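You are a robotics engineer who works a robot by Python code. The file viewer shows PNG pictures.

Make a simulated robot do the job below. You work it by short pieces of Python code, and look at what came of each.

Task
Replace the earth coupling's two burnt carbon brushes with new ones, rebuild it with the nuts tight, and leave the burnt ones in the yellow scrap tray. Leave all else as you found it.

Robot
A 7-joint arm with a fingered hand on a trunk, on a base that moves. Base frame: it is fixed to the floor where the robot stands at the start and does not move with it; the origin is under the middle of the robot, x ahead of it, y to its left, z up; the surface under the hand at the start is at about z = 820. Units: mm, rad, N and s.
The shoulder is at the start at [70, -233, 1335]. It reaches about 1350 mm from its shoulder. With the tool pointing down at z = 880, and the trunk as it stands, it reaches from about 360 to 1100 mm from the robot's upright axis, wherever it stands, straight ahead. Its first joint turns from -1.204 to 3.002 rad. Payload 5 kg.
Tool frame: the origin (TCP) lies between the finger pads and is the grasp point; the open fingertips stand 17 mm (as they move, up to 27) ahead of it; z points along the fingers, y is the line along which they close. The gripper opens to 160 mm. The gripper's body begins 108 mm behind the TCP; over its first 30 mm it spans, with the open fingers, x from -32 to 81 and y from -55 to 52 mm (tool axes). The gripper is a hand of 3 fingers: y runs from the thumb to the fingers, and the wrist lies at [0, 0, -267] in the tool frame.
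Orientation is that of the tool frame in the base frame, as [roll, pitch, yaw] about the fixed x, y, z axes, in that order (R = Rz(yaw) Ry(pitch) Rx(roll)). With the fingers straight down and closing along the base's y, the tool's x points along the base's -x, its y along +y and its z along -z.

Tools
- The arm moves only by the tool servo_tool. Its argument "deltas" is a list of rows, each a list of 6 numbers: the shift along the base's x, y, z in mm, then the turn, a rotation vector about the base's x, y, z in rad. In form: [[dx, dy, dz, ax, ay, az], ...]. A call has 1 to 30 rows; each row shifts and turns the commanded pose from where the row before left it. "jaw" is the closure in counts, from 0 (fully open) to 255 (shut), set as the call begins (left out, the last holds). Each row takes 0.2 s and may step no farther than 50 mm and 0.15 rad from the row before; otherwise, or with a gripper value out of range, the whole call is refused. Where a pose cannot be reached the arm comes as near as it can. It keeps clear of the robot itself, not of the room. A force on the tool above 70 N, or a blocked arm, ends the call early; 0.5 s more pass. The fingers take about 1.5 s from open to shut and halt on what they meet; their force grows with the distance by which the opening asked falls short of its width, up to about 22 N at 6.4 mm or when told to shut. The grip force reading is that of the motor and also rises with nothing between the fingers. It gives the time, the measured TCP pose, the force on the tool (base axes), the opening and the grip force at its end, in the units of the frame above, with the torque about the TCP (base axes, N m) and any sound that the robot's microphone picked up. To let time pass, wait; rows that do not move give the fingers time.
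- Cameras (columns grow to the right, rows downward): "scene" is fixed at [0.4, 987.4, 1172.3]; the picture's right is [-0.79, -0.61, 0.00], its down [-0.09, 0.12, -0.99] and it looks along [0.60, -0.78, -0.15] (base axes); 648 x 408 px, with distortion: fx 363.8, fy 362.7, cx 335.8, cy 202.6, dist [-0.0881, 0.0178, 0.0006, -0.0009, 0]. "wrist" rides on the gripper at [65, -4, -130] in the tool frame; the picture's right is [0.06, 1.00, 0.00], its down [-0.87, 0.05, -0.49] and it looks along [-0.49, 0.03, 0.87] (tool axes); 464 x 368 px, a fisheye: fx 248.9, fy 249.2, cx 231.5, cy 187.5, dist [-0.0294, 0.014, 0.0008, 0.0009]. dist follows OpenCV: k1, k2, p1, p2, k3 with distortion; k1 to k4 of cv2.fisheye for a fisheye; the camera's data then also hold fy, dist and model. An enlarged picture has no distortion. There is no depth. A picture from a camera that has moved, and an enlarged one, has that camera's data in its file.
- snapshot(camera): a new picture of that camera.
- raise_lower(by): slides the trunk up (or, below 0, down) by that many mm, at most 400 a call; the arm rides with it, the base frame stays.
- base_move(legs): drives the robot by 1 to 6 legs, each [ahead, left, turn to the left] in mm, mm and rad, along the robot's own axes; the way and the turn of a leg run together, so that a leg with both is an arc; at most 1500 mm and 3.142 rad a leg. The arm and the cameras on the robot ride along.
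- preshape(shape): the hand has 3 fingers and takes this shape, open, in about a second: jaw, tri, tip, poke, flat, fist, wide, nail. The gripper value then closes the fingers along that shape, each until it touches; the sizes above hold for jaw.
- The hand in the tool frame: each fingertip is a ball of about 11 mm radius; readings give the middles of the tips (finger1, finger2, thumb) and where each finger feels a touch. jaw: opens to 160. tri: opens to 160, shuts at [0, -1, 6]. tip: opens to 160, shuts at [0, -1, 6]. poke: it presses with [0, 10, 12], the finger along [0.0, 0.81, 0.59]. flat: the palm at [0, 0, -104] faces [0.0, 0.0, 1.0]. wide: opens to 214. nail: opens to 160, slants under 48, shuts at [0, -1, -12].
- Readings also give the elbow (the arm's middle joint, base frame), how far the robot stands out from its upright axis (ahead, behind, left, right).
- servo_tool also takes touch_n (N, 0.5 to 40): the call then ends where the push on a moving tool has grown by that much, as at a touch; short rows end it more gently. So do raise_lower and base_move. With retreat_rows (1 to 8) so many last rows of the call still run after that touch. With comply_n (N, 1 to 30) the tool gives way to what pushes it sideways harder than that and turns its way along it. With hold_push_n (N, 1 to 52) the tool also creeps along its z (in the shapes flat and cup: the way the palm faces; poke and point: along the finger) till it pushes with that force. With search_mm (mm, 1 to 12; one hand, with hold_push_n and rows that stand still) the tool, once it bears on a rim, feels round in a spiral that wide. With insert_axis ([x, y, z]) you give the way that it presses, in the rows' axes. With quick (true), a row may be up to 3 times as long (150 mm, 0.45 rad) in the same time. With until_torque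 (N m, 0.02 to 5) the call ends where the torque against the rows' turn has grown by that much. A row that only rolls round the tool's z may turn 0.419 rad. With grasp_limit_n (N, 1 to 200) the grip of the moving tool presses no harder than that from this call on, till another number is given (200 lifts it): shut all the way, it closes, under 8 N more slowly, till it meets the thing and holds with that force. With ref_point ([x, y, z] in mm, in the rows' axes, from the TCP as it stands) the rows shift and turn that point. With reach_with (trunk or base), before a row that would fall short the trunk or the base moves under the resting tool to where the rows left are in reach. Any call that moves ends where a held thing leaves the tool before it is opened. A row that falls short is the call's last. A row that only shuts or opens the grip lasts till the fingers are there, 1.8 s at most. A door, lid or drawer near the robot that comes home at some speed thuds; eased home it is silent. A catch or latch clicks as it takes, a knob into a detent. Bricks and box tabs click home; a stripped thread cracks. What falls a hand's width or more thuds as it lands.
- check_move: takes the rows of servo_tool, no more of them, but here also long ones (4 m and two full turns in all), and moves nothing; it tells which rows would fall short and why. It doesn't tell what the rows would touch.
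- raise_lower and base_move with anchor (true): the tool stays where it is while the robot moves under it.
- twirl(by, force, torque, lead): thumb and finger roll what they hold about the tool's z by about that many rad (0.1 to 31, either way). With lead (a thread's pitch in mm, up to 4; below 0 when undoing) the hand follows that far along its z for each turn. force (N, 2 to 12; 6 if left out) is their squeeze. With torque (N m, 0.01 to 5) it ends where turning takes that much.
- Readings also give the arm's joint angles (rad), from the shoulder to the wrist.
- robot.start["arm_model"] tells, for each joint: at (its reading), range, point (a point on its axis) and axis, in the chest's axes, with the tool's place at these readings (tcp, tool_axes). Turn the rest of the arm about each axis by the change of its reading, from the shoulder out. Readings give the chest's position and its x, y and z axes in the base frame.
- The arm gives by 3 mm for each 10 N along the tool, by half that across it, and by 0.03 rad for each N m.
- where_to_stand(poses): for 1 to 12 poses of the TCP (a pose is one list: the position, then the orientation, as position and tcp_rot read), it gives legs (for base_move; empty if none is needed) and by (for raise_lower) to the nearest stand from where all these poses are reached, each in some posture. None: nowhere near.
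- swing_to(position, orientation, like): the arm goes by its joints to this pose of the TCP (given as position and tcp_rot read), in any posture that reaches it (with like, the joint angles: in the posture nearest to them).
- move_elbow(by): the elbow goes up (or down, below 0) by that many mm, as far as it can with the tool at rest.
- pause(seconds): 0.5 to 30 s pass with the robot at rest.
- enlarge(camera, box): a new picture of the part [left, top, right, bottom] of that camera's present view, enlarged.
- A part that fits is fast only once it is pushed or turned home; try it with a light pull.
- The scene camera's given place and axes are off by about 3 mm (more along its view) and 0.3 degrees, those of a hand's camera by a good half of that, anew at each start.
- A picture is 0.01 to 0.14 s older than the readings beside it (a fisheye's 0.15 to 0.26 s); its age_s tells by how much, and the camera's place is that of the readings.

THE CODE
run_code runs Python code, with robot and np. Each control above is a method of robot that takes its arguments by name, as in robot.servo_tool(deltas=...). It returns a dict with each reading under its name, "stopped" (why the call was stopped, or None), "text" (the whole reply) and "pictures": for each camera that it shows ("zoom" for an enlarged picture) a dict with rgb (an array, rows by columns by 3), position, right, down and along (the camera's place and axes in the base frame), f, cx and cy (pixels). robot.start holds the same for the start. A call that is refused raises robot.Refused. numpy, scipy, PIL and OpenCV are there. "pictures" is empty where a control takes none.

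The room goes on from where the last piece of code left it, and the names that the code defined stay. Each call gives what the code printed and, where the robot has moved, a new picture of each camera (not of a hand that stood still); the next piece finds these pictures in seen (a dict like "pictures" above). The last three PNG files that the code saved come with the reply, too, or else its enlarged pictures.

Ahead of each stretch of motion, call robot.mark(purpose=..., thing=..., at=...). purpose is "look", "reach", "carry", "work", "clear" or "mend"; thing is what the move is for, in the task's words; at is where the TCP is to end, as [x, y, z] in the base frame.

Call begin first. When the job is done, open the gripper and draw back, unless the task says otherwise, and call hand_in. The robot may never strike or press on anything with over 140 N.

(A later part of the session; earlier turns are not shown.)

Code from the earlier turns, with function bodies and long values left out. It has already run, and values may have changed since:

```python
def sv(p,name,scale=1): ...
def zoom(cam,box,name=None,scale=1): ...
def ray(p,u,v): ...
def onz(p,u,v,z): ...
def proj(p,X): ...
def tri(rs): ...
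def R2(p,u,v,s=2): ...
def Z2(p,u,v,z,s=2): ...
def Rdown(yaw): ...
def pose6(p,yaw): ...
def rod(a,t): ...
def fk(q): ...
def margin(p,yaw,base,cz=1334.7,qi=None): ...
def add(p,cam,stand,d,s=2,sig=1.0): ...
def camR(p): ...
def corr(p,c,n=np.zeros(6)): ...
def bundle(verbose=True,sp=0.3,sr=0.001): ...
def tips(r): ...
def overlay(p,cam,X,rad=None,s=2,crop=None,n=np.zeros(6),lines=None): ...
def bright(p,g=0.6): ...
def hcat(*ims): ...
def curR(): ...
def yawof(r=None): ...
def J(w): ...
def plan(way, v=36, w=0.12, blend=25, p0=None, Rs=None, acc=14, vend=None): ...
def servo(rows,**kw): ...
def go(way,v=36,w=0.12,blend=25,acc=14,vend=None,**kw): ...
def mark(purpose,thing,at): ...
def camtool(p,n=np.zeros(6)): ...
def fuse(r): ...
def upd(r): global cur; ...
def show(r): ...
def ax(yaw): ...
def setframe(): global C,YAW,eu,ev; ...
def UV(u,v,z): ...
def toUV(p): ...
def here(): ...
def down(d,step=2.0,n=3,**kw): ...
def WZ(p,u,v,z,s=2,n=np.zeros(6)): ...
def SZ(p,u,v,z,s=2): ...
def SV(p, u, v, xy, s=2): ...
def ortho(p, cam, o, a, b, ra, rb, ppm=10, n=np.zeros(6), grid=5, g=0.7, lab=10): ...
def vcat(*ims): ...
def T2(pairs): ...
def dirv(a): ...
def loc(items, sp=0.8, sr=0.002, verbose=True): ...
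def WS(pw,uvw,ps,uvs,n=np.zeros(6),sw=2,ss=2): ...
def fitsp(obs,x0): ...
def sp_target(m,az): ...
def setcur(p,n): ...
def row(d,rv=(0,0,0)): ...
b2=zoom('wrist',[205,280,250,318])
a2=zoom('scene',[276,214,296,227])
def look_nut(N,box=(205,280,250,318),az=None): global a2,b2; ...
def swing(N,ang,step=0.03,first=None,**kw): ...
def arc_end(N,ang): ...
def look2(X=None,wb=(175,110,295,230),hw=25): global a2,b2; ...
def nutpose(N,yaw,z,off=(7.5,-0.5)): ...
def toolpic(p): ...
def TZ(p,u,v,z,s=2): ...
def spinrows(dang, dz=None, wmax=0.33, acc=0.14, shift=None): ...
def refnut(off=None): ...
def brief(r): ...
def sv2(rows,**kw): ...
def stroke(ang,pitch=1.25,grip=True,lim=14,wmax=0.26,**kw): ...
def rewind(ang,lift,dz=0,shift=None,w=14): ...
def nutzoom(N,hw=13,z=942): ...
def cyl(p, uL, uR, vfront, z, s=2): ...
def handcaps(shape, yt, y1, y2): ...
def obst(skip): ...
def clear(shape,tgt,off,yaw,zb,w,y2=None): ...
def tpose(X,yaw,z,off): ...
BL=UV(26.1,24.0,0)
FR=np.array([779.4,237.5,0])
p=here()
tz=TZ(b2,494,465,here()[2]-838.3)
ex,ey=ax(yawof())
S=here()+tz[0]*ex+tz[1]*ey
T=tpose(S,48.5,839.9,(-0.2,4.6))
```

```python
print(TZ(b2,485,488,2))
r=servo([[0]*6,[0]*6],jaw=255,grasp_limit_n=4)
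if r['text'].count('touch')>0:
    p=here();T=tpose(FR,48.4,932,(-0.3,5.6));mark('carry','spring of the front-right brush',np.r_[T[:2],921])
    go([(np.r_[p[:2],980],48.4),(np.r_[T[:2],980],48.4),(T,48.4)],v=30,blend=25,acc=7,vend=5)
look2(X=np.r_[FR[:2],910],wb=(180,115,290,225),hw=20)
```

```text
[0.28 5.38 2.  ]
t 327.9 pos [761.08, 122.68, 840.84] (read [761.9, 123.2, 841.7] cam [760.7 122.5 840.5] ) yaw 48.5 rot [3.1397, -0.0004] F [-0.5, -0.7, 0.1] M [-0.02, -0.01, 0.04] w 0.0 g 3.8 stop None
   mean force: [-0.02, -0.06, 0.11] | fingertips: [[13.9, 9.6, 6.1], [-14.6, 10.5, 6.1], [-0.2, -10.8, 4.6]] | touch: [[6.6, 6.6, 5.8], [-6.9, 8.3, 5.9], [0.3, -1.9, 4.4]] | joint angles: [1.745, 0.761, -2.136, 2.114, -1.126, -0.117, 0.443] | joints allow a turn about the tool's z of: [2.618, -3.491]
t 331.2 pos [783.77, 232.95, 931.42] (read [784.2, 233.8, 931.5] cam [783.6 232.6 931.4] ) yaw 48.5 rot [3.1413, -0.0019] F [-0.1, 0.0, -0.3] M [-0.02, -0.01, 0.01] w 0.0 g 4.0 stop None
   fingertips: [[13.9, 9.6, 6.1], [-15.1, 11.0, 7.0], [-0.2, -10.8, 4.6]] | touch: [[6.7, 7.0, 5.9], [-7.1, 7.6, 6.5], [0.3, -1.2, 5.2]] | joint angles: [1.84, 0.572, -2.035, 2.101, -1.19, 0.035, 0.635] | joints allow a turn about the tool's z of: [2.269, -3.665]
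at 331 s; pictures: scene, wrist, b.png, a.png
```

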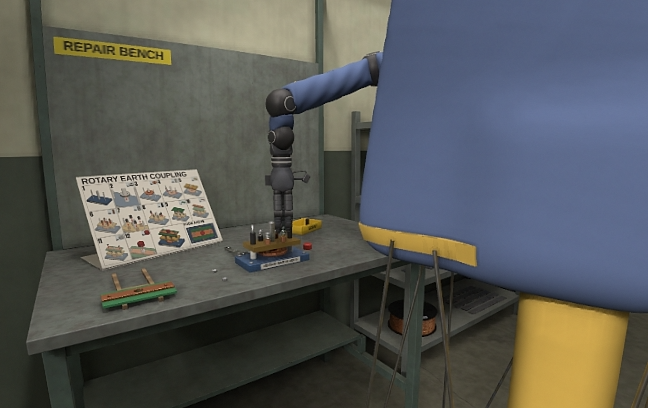

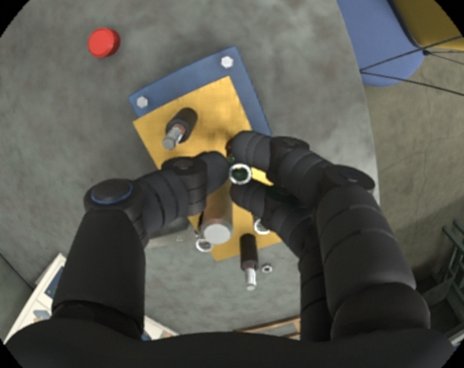

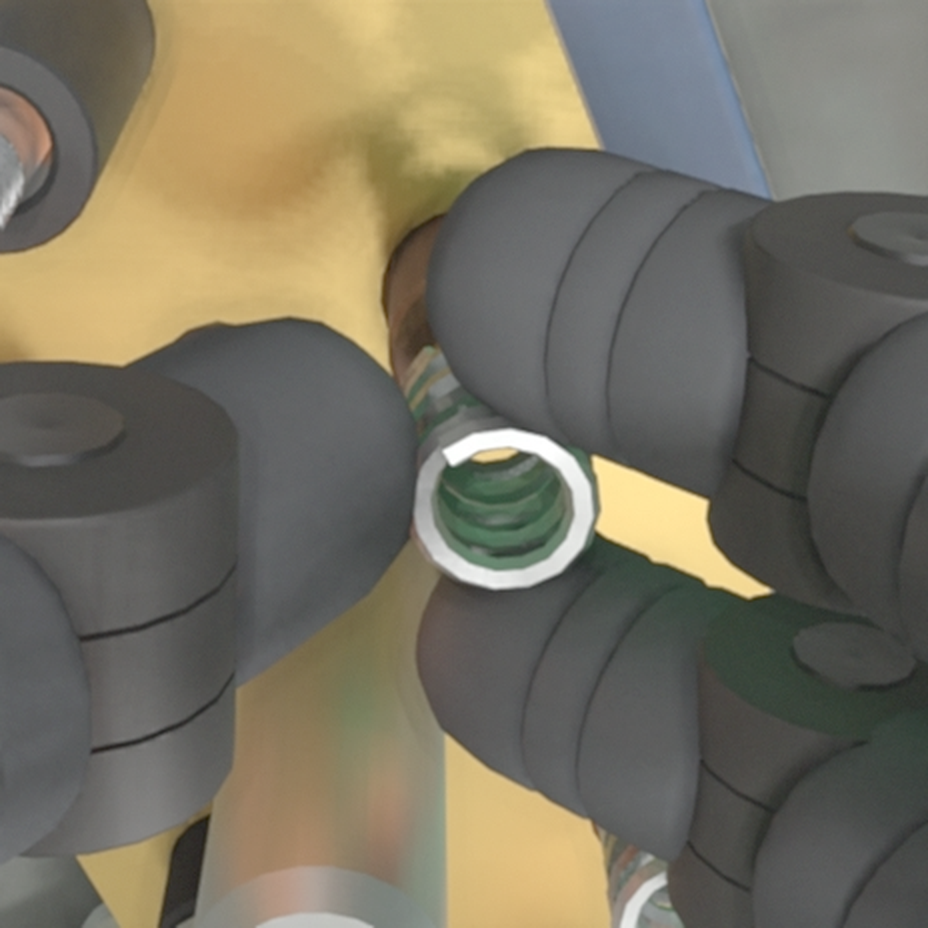

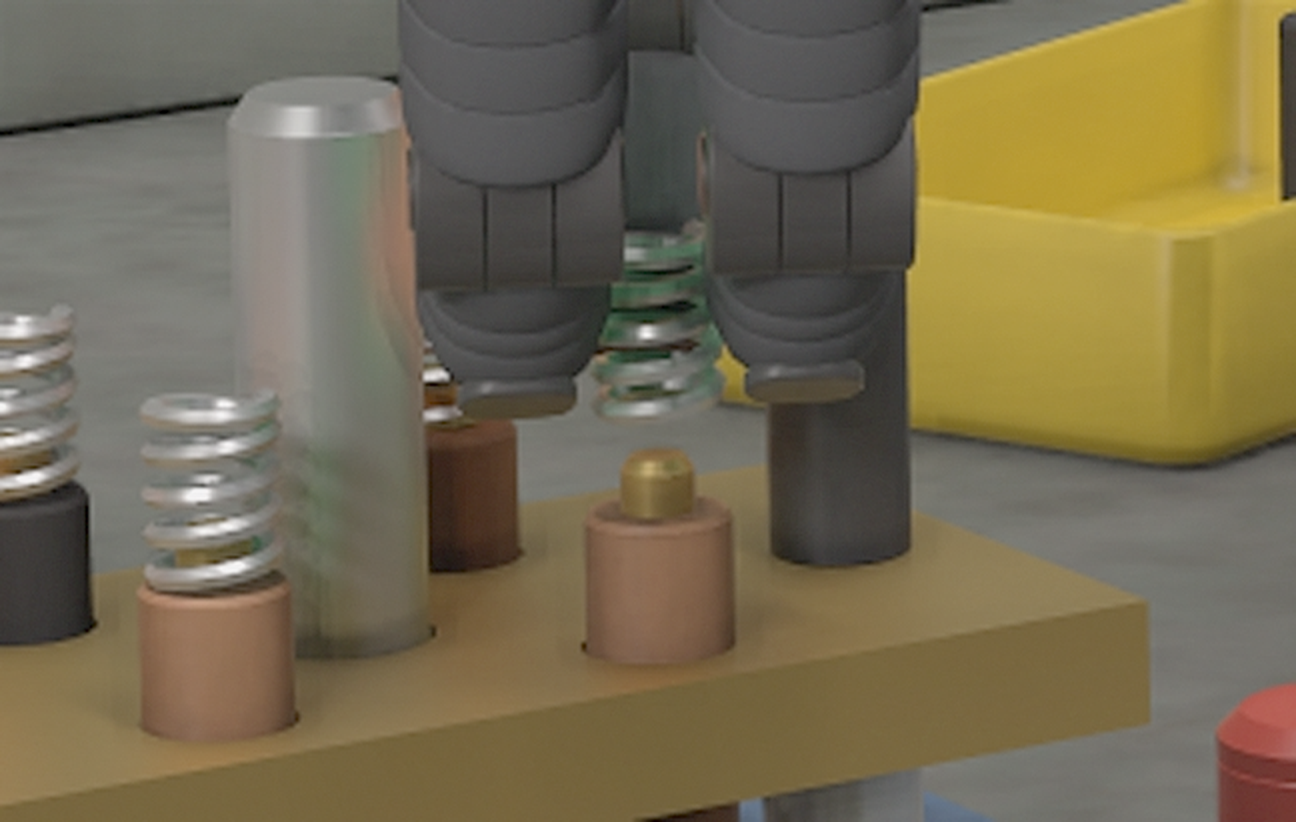

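```python
z0=here()[2]
top=TZ(b2,507,510,1.5);bl=TZ(b2,406,405,19);brl=TZ(b2,390,365,z0-900.5);hl=TZ(b2,383,300,z0-886)
print('spring top y',top[1],'foot y',bl[1]+7.2,'brush y',brl[1]+8,'hole y',hl[1]+8.4)
dy=(brl[1]+8)-(bl[1]+7.2);dy=float(np.clip(dy,-1.5,1.5));ex,ey=ax(yawof())
r=servo([row(dy*ey+[0,0,-1.5])]+[row([0,0,-1.2])]*8,touch_n=1.5)
look2(X=np.r_[FR[:2],910],wb=(180,115,290,225),hw=20)
```

```text
spring top y 7.1213568104082015 foot y 6.547717458993836 brush y 5.885005434350588 hole y 5.333394405256691
t 333.9 pos [783.37, 232.48, 920.68] (read [784.4, 233.0, 920.3] cam [782.9 232.3 920.8] ) yaw 48.6 rot [3.1394, -0.0018] F [0.3, -0.3, 1.1] M [0.0, 0.04, 0.03] w 0.0 g 3.9 stop stopped in row 9: the force on the tool changed by as much as was asked; the commanded pose now lies on the row's line, as far along as the tool got
   fingertips: [[13.9, 9.6, 6.1], [-15.1, 11.0, 7.0], [-0.2, -10.8, 4.6]] | touch: [[7.1, 6.5, 5.8], [-7.1, 8.3, 6.5], [-0.4, -1.4, 6.0]] | joint angles: [1.822, 0.572, -2.04, 2.094, -1.183, 0.019, 0.628] | joints allow a turn about the tool's z of: [2.443, -3.665] | stopped in row 9: the force on the tool changed by as much as was asked; the commanded pose now lies on the row's line, as far along as the tool got
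at 334 s; pictures: scene, wrist, b.png, a.png
```

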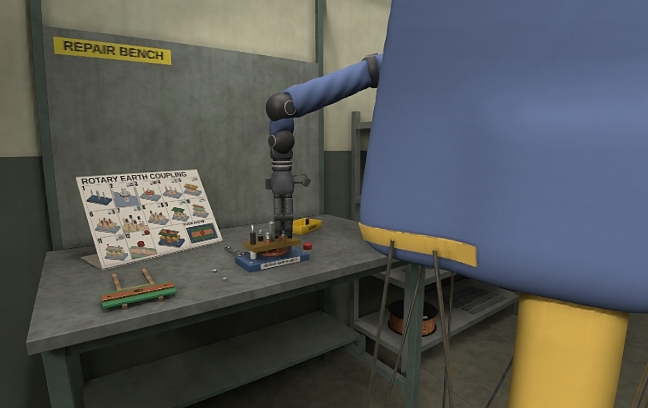

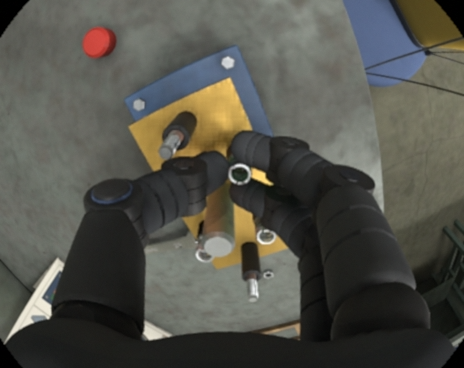

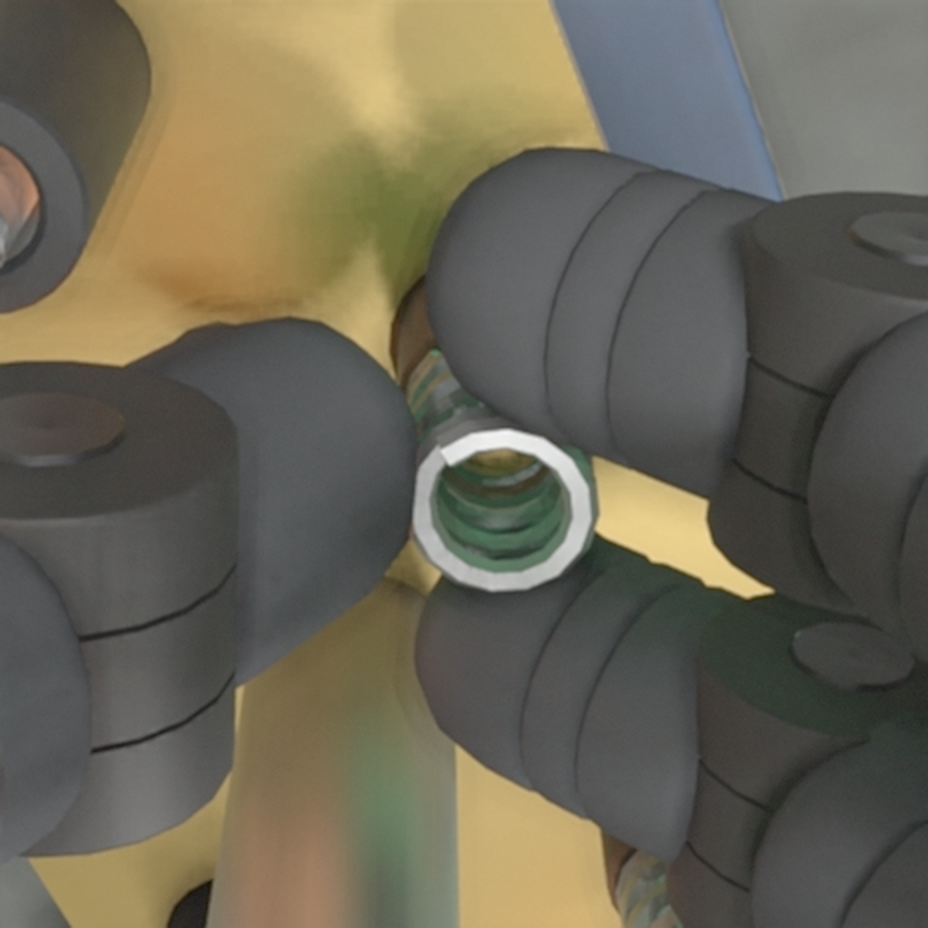

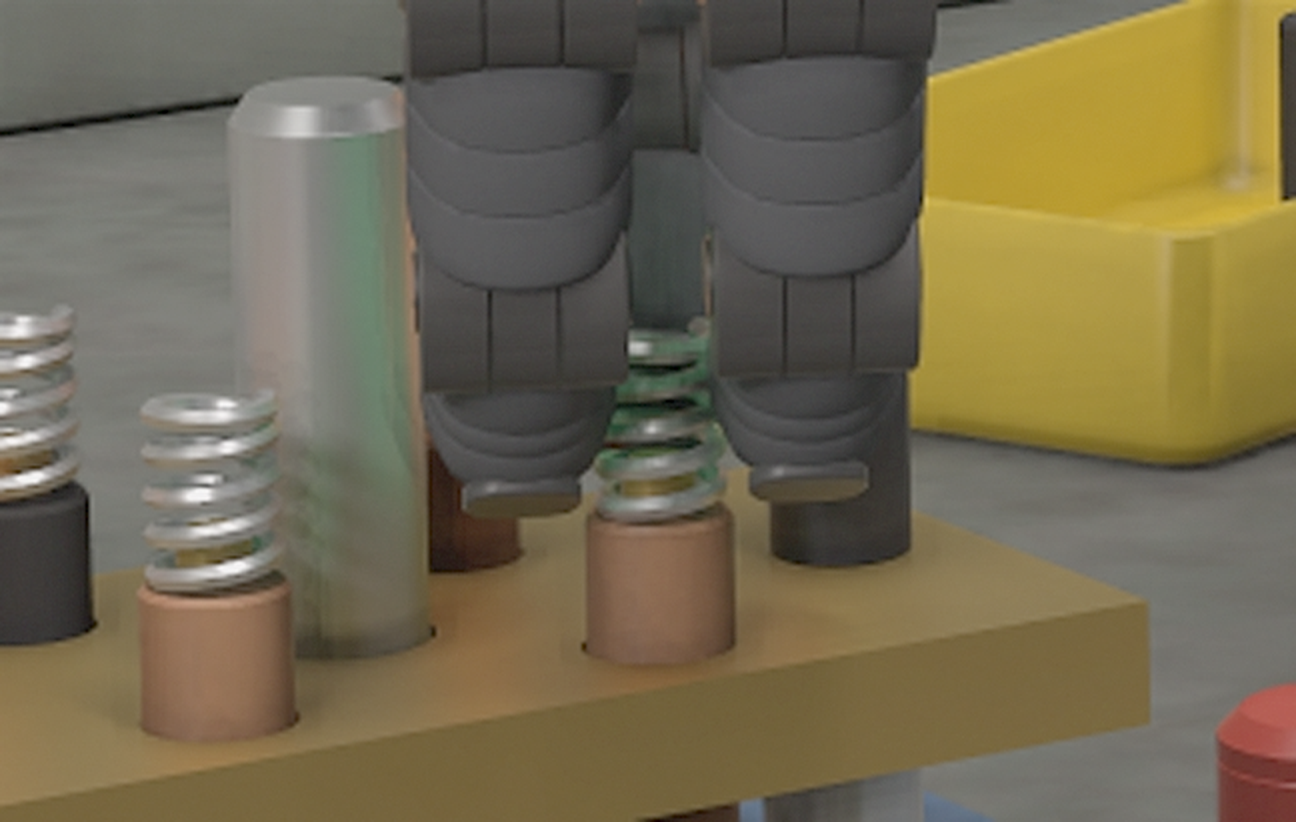

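```python
p=here();ex,ey=ax(yawof());mark('clear','spring of the front-right brush',p+[0,0,35])
sv2([row(0.5*ey),row(0.8*ey+[0,0,2]),row([0,0,5]),row([0,0,10]),row([0,0,15])],jaw=J(13))
T=tpose(BL,228.4,952,(0,4.5));mark('reach','spring of the back-left brush',np.r_[T[:2],920])
p=here()
way=[(np.r_[p[:2],982],48.5),(np.r_[(p[:2]+T[:2])/2,984],138.5),(np.r_[T[:2],982],228.4),(T,228.4)]
rows=plan(way,v=30,w=0.33,blend=12,acc=10,vend=6);print(len(rows),robot.check_move(deltas=rows)['text'])
r=servo(rows,quick=True)
look2(X=np.r_[BL[:2],915],wb=(140,70,340,270),hw=30)
```

```text
t 336.0 [783.4 233.4 953. ] yaw 48.5 F [-0.2, -0.2, -0.2] M [-0.02, -0.02, -0.01] g 0.0 stop None | fingertips: [[14.6, 16.1, 5.3], [-15.0, 17.0, 6.0], [-0.3, -18.1, 6.0]]
15 every row is in reach
fingertips at the last pose, as now bent (base frame): [[860.0, 278.0, 946.0], [840.0, 256.0, 946.0], [824.0, 290.0, 947.0]]
t 339.5 pos [836.53, 278.11, 951.31] (read [838.0, 277.2, 951.2] cam [835.9 278.5 951.4] ) yaw -131.6 rot [-3.1377, -0.0025] F [-0.7, -0.1, 0.6] M [0.0, 0.0, -0.02] w 13.7 g 0.1 stop None
   fingertips: [[14.6, 16.1, 5.3], [-15.0, 17.0, 6.0], [-0.3, -18.1, 6.0]] | joint angles: [2.0, 0.398, -2.225, 1.979, -0.986, 0.183, -2.487] | joints allow a turn about the tool's z of: [5.585, -0.524]
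at 339 s; pictures: scene, wrist, b.png, a.png
```

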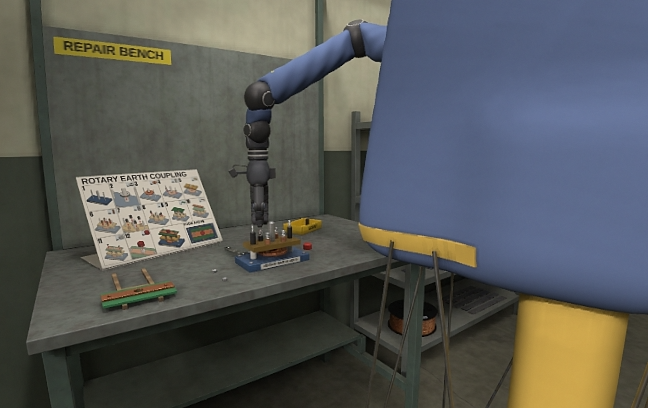

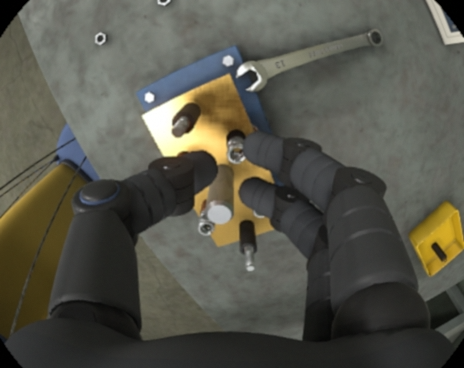

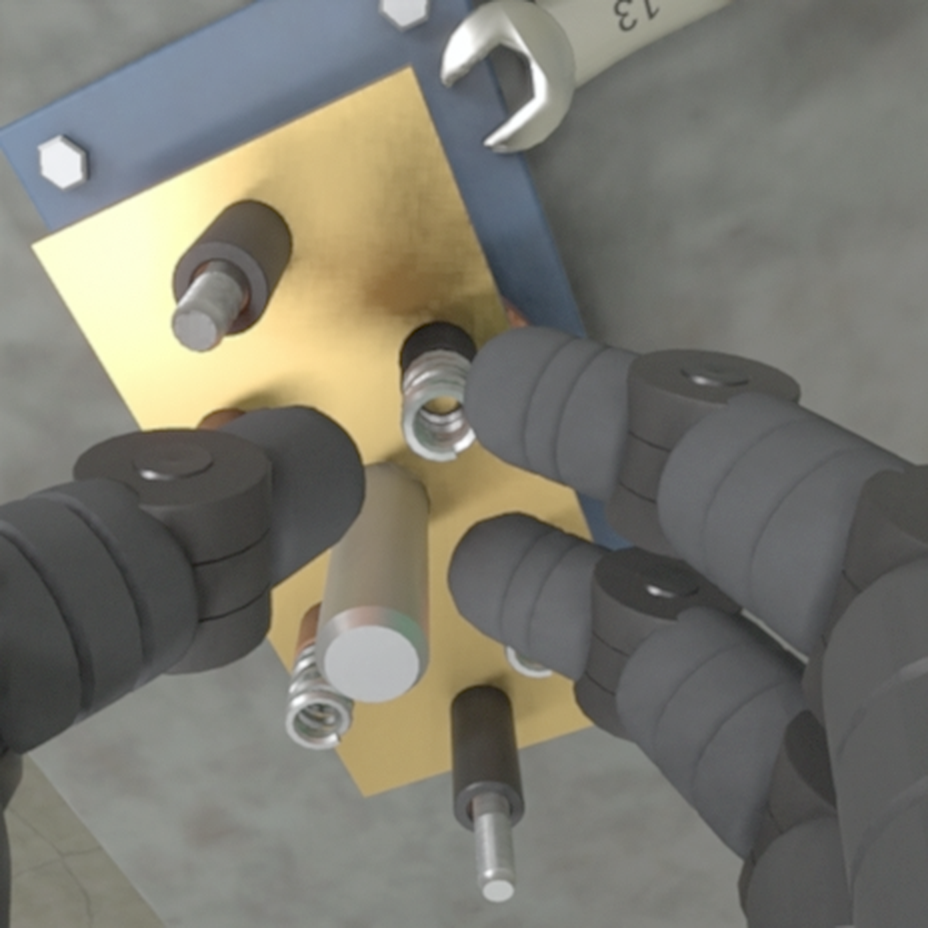

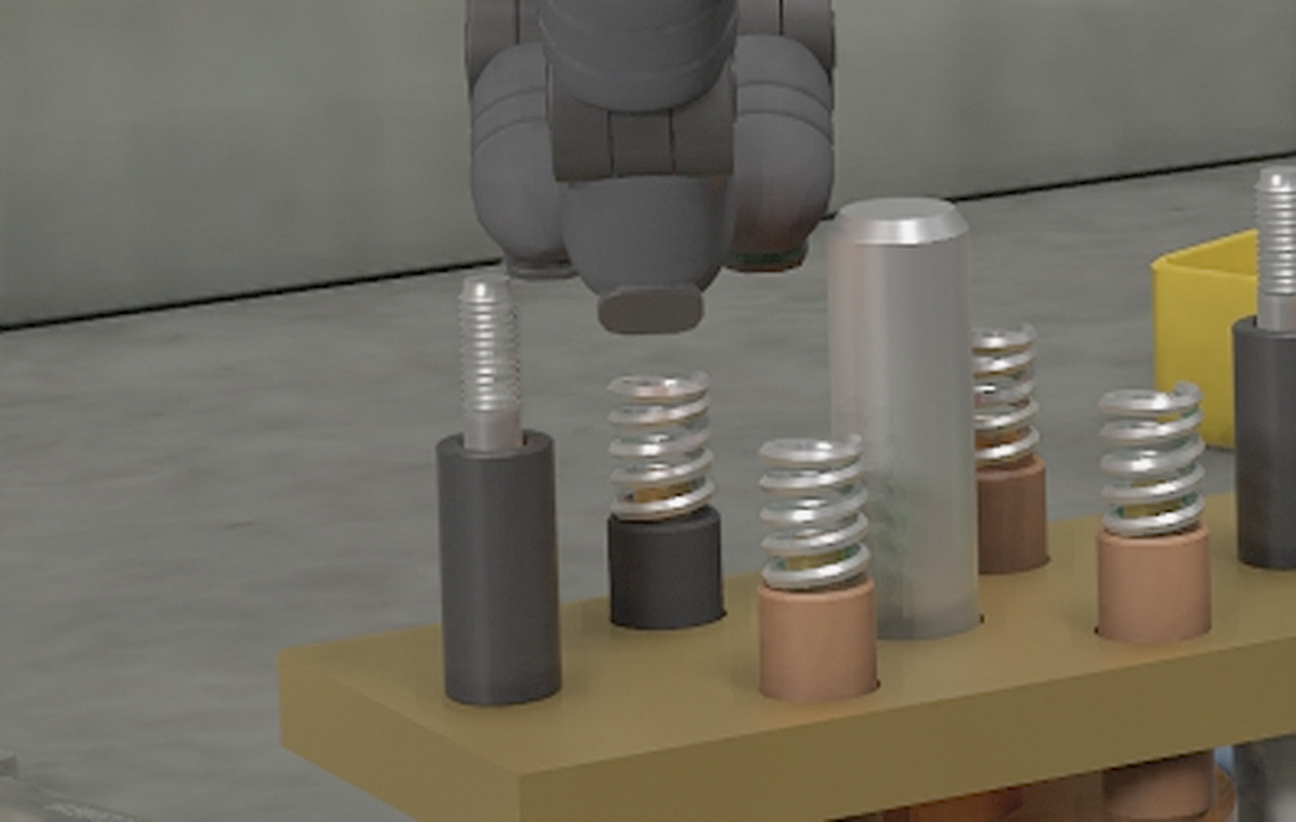

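```python
n=loc([(b2,{'studL':(195,328),'studR':(498,889),'shaft':(371,662),'amberBL':(411,66),'amberFL':(32,245),'amberFR':(365,797),'boltFL':(63,161)},2)])
setcur(b2,n);print(here(),yawof());nSP=n
X,e=WS(b2,(440,426),a2,(660,385),n=n);print(X,e,WZ(b2,440,426,918.6,n=n),BL)
WSP2=zoom('wrist',(220,0,400,110));sv(bright(WSP2),'c.png',2)
T=tpose(X,228.4,920.3,(0,4.8))
r=go([(np.r_[T[:2],944],228.4),(T,228.4)],v=5,blend=4,acc=3,vend=2,touch_n=2.5)
look2(X=np.r_[BL[:2],910],wb=(180,115,290,225),hw=22)
```

```text
loc [ 0.22  0.51  0.11 -1.38  2.43 -0.87] res [ 0.4 -1.2 -0.4  0.6  0.4 -0.1 -0.3 -0.5  1.8 -0.7 -1.   0.6 -1.2  3.8]
[835.77 278.86 951.63] -131.63775841710216
[839.22 275.02 920.  ] [0.51, 0.51] [838.57 274.11 918.6 ] [839.79 275.19   0.  ]
t 341.4 pos [836.85, 278.33, 921.08] (read [837.8, 278.1, 920.7] cam [836.4 278.4 921.2] ) yaw -131.5 rot [-3.1377, -0.0004] F [0.1, 0.2, 0.7] M [0.0, -0.01, -0.01] w 13.7 g 0.2 stop None
   fingertips: [[14.6, 16.1, 5.3], [-15.0, 17.0, 6.0], [-0.3, -18.1, 6.0]] | joint angles: [1.957, 0.391, -2.239, 1.963, -0.97, 0.143, -2.494] | joints allow a turn about the tool's z of: [5.585, -0.524]
at 341 s; pictures: scene, wrist, c.png, b.png, a.png
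```

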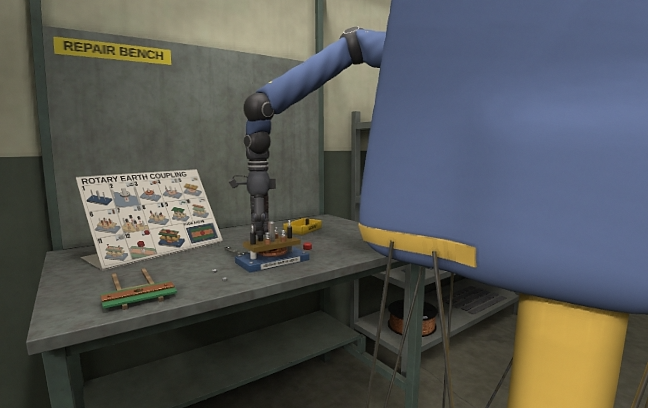

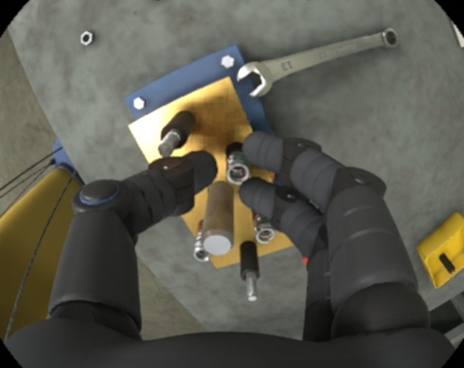

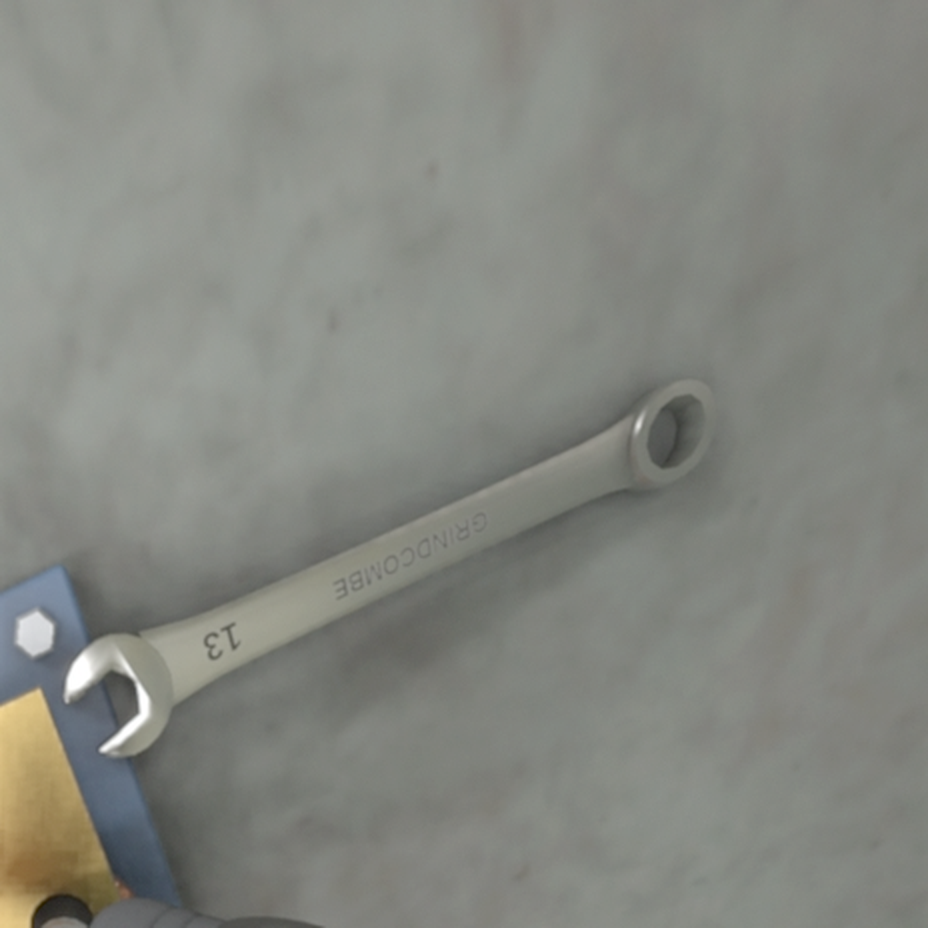

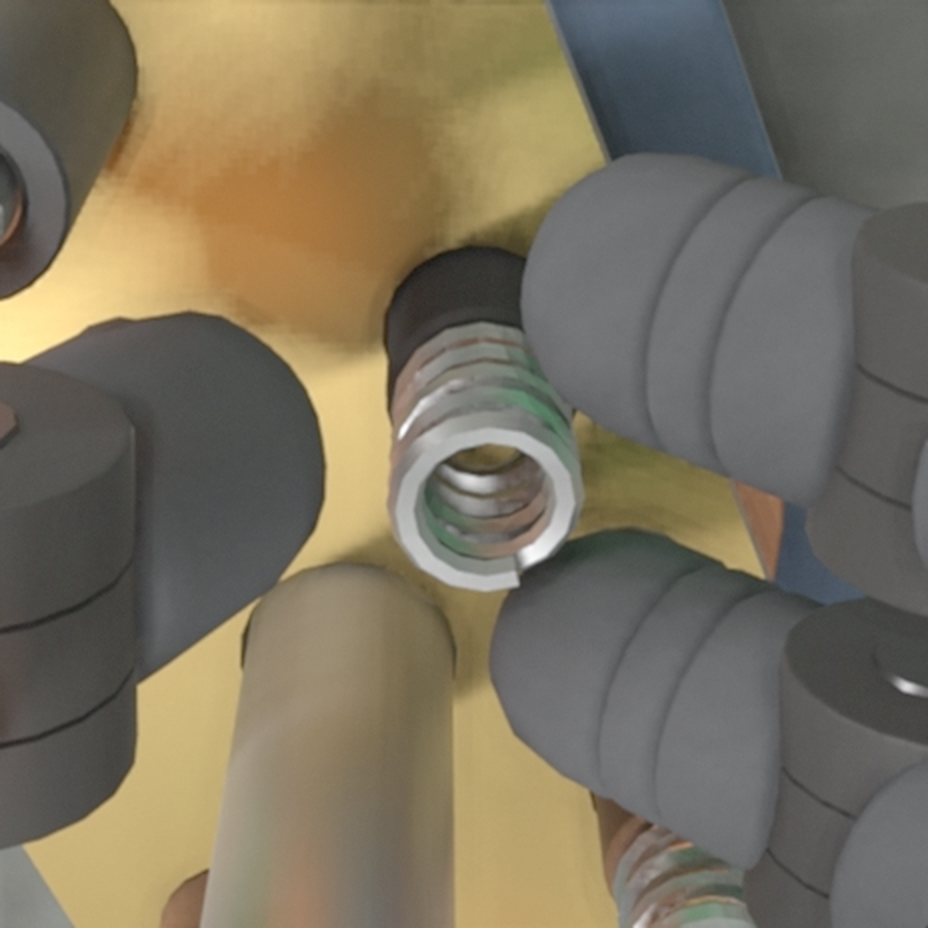

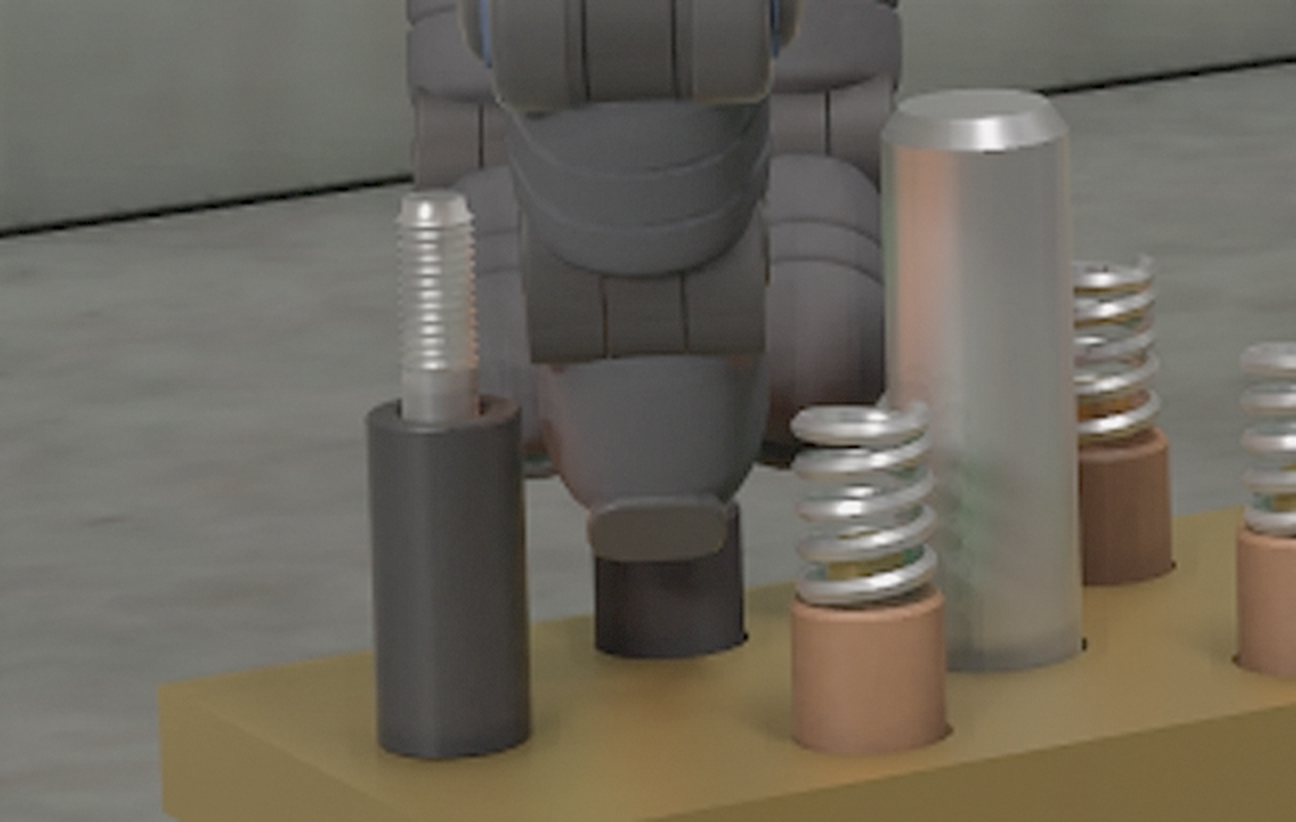

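```python
SPRPOSE2=(here(),yawof());SPRIMG2=b2;print(TZ(b2,486,508,1.5))
r=servo([row([0,0,-0.5]),[0]*6],jaw=255,grasp_limit_n=4)
SP2=UV(142,70,0);T=tpose(SP2,228.4,848,(-0.3,6));p=here();mark('carry','spring of the back-left brush',np.r_[T[:2],840])
r=servo([row([0,0,d]) for d in (1.5,3,4,6,8)],touch_n=4)
look2(X=np.r_[BL[:2],915],wb=(180,115,290,225),hw=22)
```

```text
[-1.12  5.54  1.5 ]
t 342.6 pos [836.72, 279.94, 920.25] (read [837.7, 279.2, 920.9] cam [836.3 280.3 920. ] ) yaw -131.6 rot [-3.137, -0.0013] F [-0.2, 0.2, -0.5] M [-0.01, -0.03, 0.01] w 0.8 g 3.1 stop None
   fingertips: [[15.2, 13.1, 6.3], [-15.1, 10.6, 5.8], [-0.4, -11.5, 5.2]] | touch: [[8.4, 7.9, 5.4], [-5.6, 9.0, 5.6], [1.1, -0.5, 5.1]] | joint angles: [1.955, 0.391, -2.239, 1.963, -0.97, 0.141, -2.492] | joints allow a turn about the tool's z of: [5.585, -0.524]
t 344.1 pos [836.27, 278.91, 943.44] (read [836.2, 278.8, 943.8] cam [836.3 279.  943.3] ) yaw -131.6 rot [-3.1385, -0.0017] F [0.2, -0.2, 1.0] M [-0.01, -0.01, 0.01] w 0.9 g 3.1 stop None
   fingertips: [[15.2, 13.1, 6.3], [-15.1, 10.6, 5.8], [-0.1, -11.9, 5.0]] | touch: [[7.7, 7.6, 5.6], [-6.7, 9.5, 6.0], [0.7, -1.5, 5.2]] | joint angles: [1.983, 0.4, -2.224, 1.976, -0.986, 0.168, -2.489] | joints allow a turn about the tool's z of: [5.585, -0.524]
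at 344 s; pictures: scene, wrist, b.png, a.png
```

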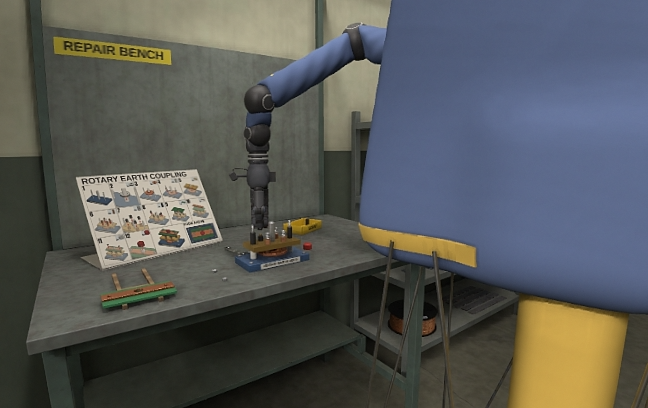

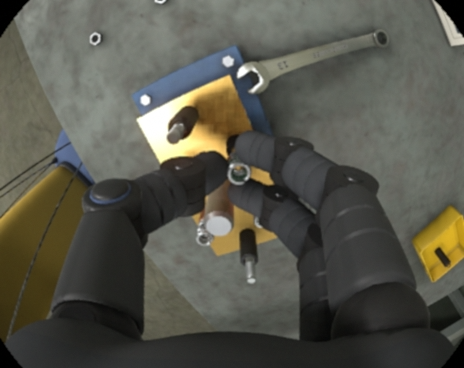

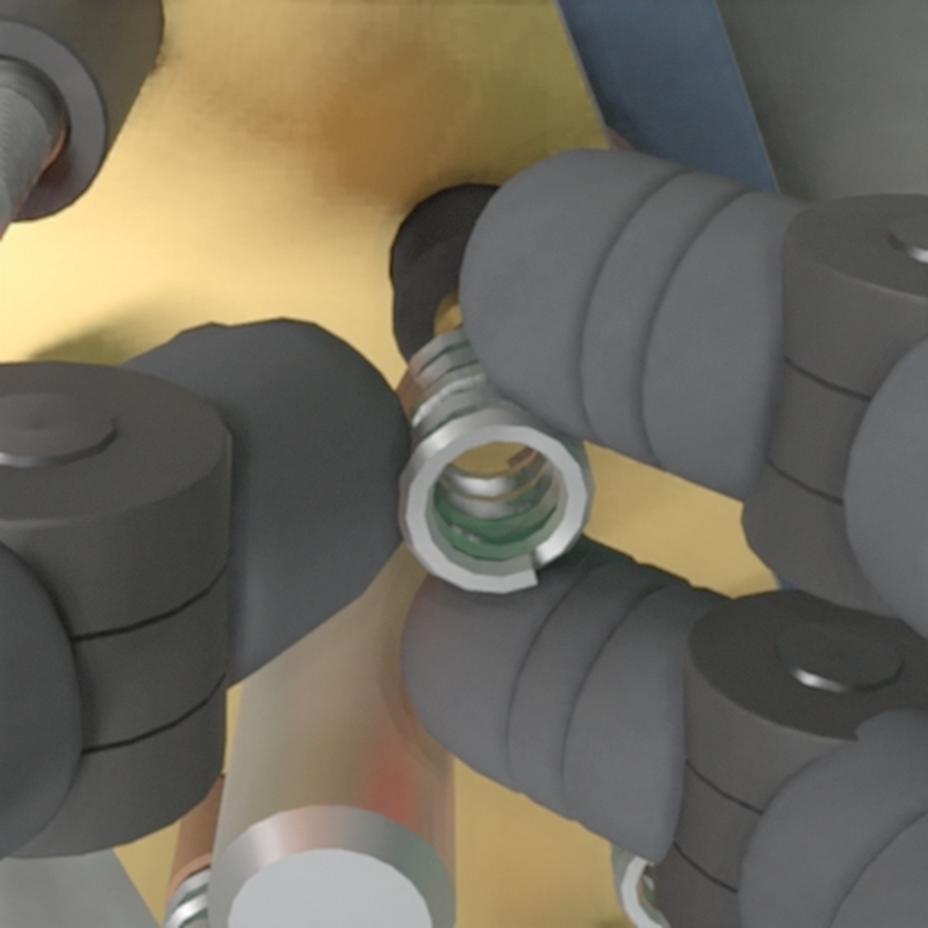

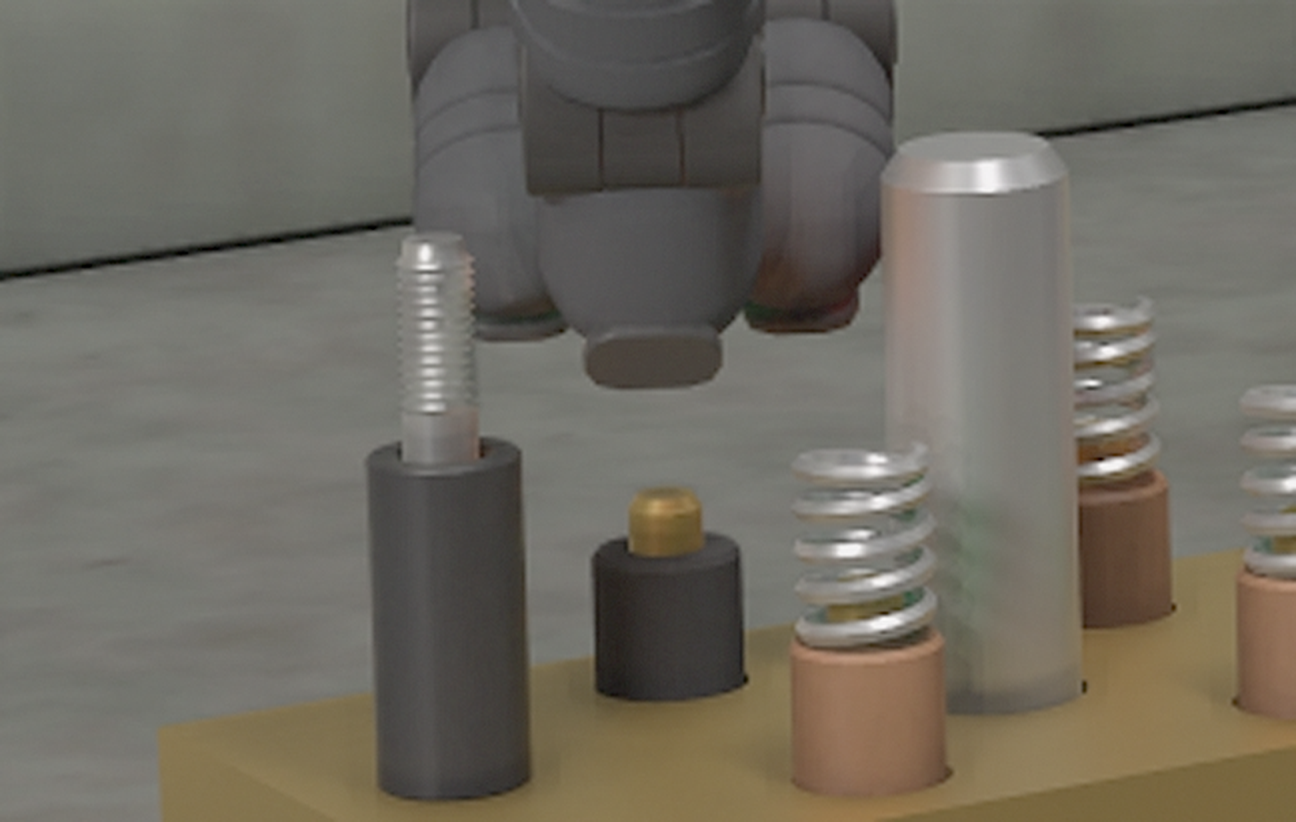

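```python
p=here()
go([(np.r_[p[:2],980],228.4),(np.r_[T[:2],980],228.4),(T,228.4)],v=30,blend=25,acc=8,vend=6)
r=down(10.5,1.3,1.3)
look2(X=np.r_[SP2[:2],835],wb=(180,115,290,225),hw=25)
```

```text
t 347.1 pos [911.48, 379.03, 846.42] (read [912.2, 378.3, 846.1] cam [911.2 379.3 846.6] ) yaw -131.5 rot [3.139, 0.0031] F [0.4, -0.2, 0.1] M [0.01, -0.02, 0.0] w 1.3 g 2.6 stop None
   fingertips: [[16.0, 12.0, 6.4], [-15.1, 10.6, 5.8], [-0.1, -11.9, 5.0]] | touch: [[8.2, 6.7, 6.2], [-6.2, 9.1, 5.5], [2.2, -3.0, 5.1]] | joint angles: [1.815, 0.176, -2.241, 1.66, -0.935, 0.183, -2.529] | joints allow a turn about the tool's z of: [5.585, -0.524]
t 349.4 pos [911.5, 378.75, 838.75] (read [911.5, 378.3, 839.1] cam [911.5 378.9 838.6] ) yaw -131.5 rot [3.1398, 0.0026] F [0.3, 0.1, 2.0] M [0.01, 0.04, -0.01] w 1.5 g 3.5 stop stopped in row 9: the force on the tool changed by as much as was asked; the commanded pose now lies on the row's line, as far along as the tool got
   fingertips: [[16.0, 12.0, 6.4], [-15.1, 10.6, 5.8], [-0.1, -11.9, 5.0]] | touch: [[8.4, 7.1, 6.6], [-6.3, 8.4, 5.4], [1.9, -5.1, 7.7]] | joint angles: [1.805, 0.175, -2.244, 1.653, -0.929, 0.176, -2.532] | joints allow a turn about the tool's z of: [5.76, -0.524] | stopped in row 9: the force on the tool changed by as much as was asked; the commanded pose now lies on the row's line, as far along as the tool got
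at 349 s; pictures: scene, wrist, b.png, a.png
```

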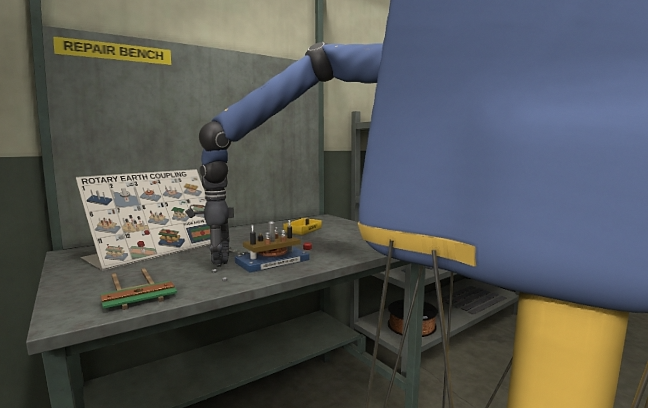

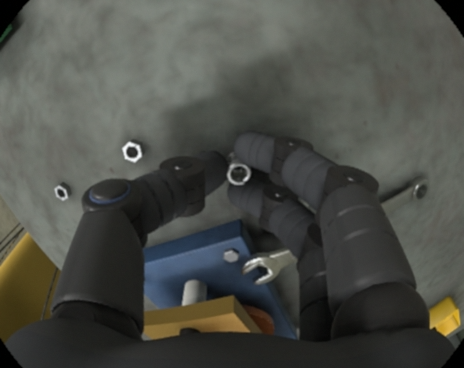

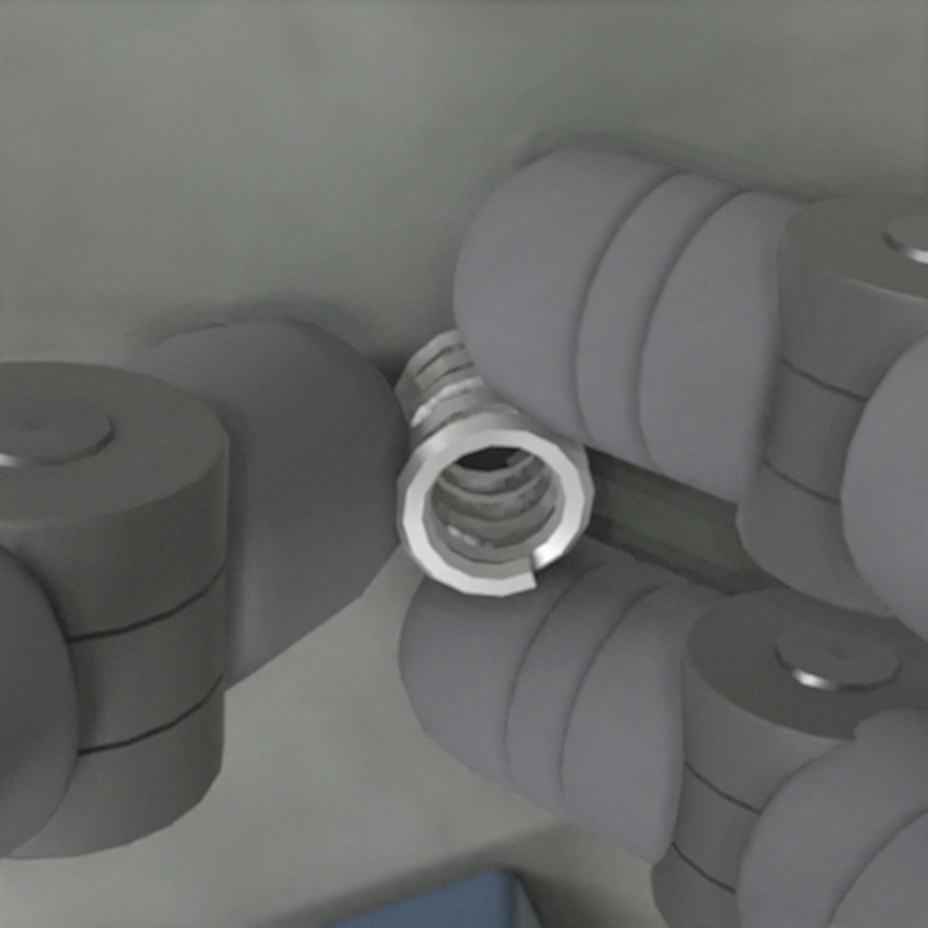

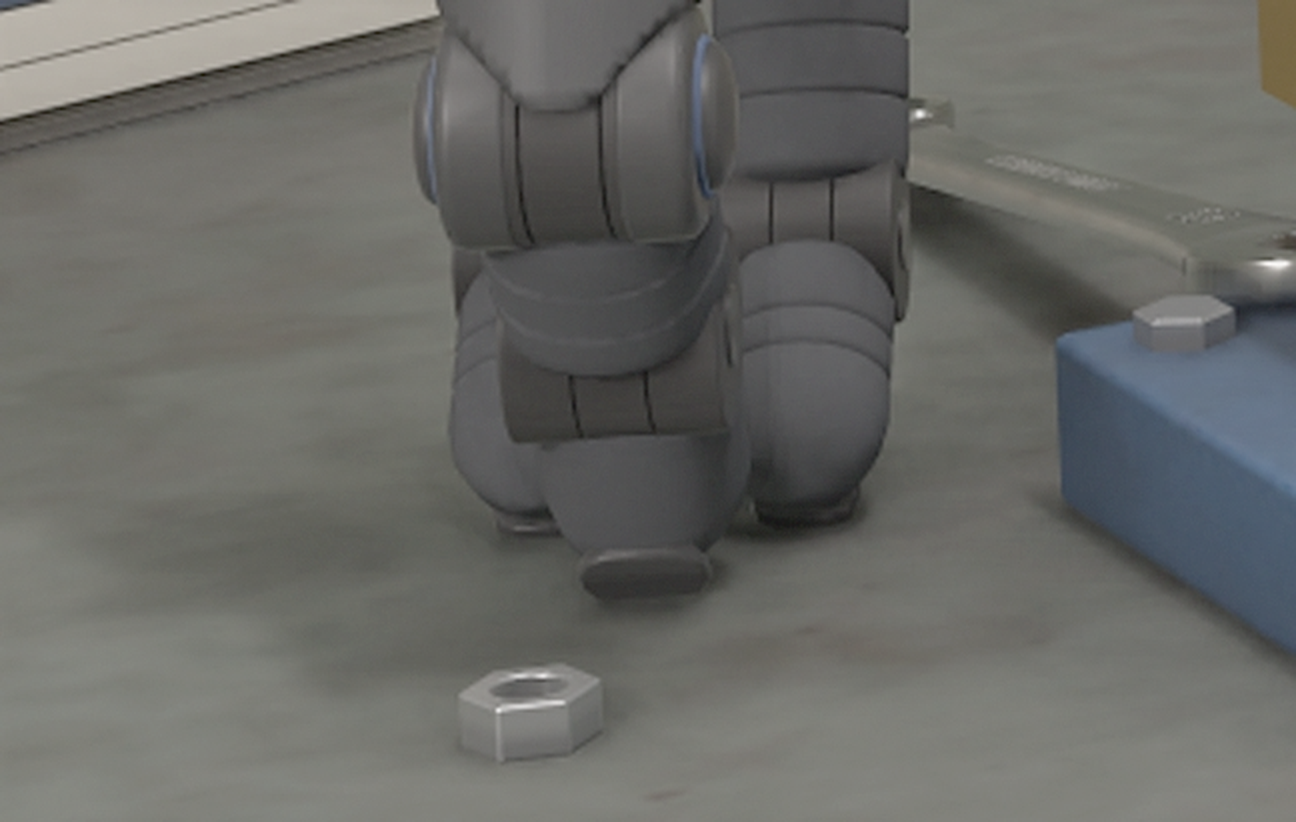

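```python
SP2POSE=(here(),yawof());SP2IMG=b2
p=here();ex,ey=ax(yawof());mark('clear','spring of the back-left brush',p+[0,0,30])
sv2([row([0,0,0.7]+0.5*ey),row([0,0,3]+0.5*ey),row([0,0,8]),row([0,0,16])],jaw=J(14.5))
BL=np.array([839.4,275.1,0]);T=tpose(BL,228.2,945,(-0.3,3.2));mark('reach','burnt carbon brush (back left)',np.r_[T[:2],904])
p=here()
go([(np.r_[p[:2],976],228.3),(np.r_[T[:2],976],228.2),(T,228.2)],v=38,blend=25,vend=8)
look2(X=np.r_[BL[:2],900],wb=(140,70,340,270),hw=45)
```

```text
t 351.7 [912.  379.3 867.1] yaw -131.6 F [0.5, 0.6, 0.6] M [-0.02, 0.05, 0.01] g 0.0 stop None | fingertips: [[15.0, 17.9, 5.8], [-14.4, 18.6, 6.6], [0.4, -18.9, 4.7]]
t 354.4 pos [837.65, 275.7, 943.63] (read [837.8, 275.2, 944.8] cam [837.6 275.9 943.1] ) yaw -132.0 rot [-3.1411, 0.0024] F [-0.9, 0.4, 0.3] M [-0.01, 0.02, 0.0] w 14.0 g 0.1 stop None
   fingertips: [[15.0, 17.9, 5.8], [-14.4, 18.6, 6.6], [0.4, -18.9, 4.7]] | joint angles: [1.99, 0.403, -2.218, 1.974, -1.0, 0.176, -2.485] | joints allow a turn about the tool's z of: [5.585, -0.524]
at 354 s; pictures: scene, wrist, b.png, a.png
```

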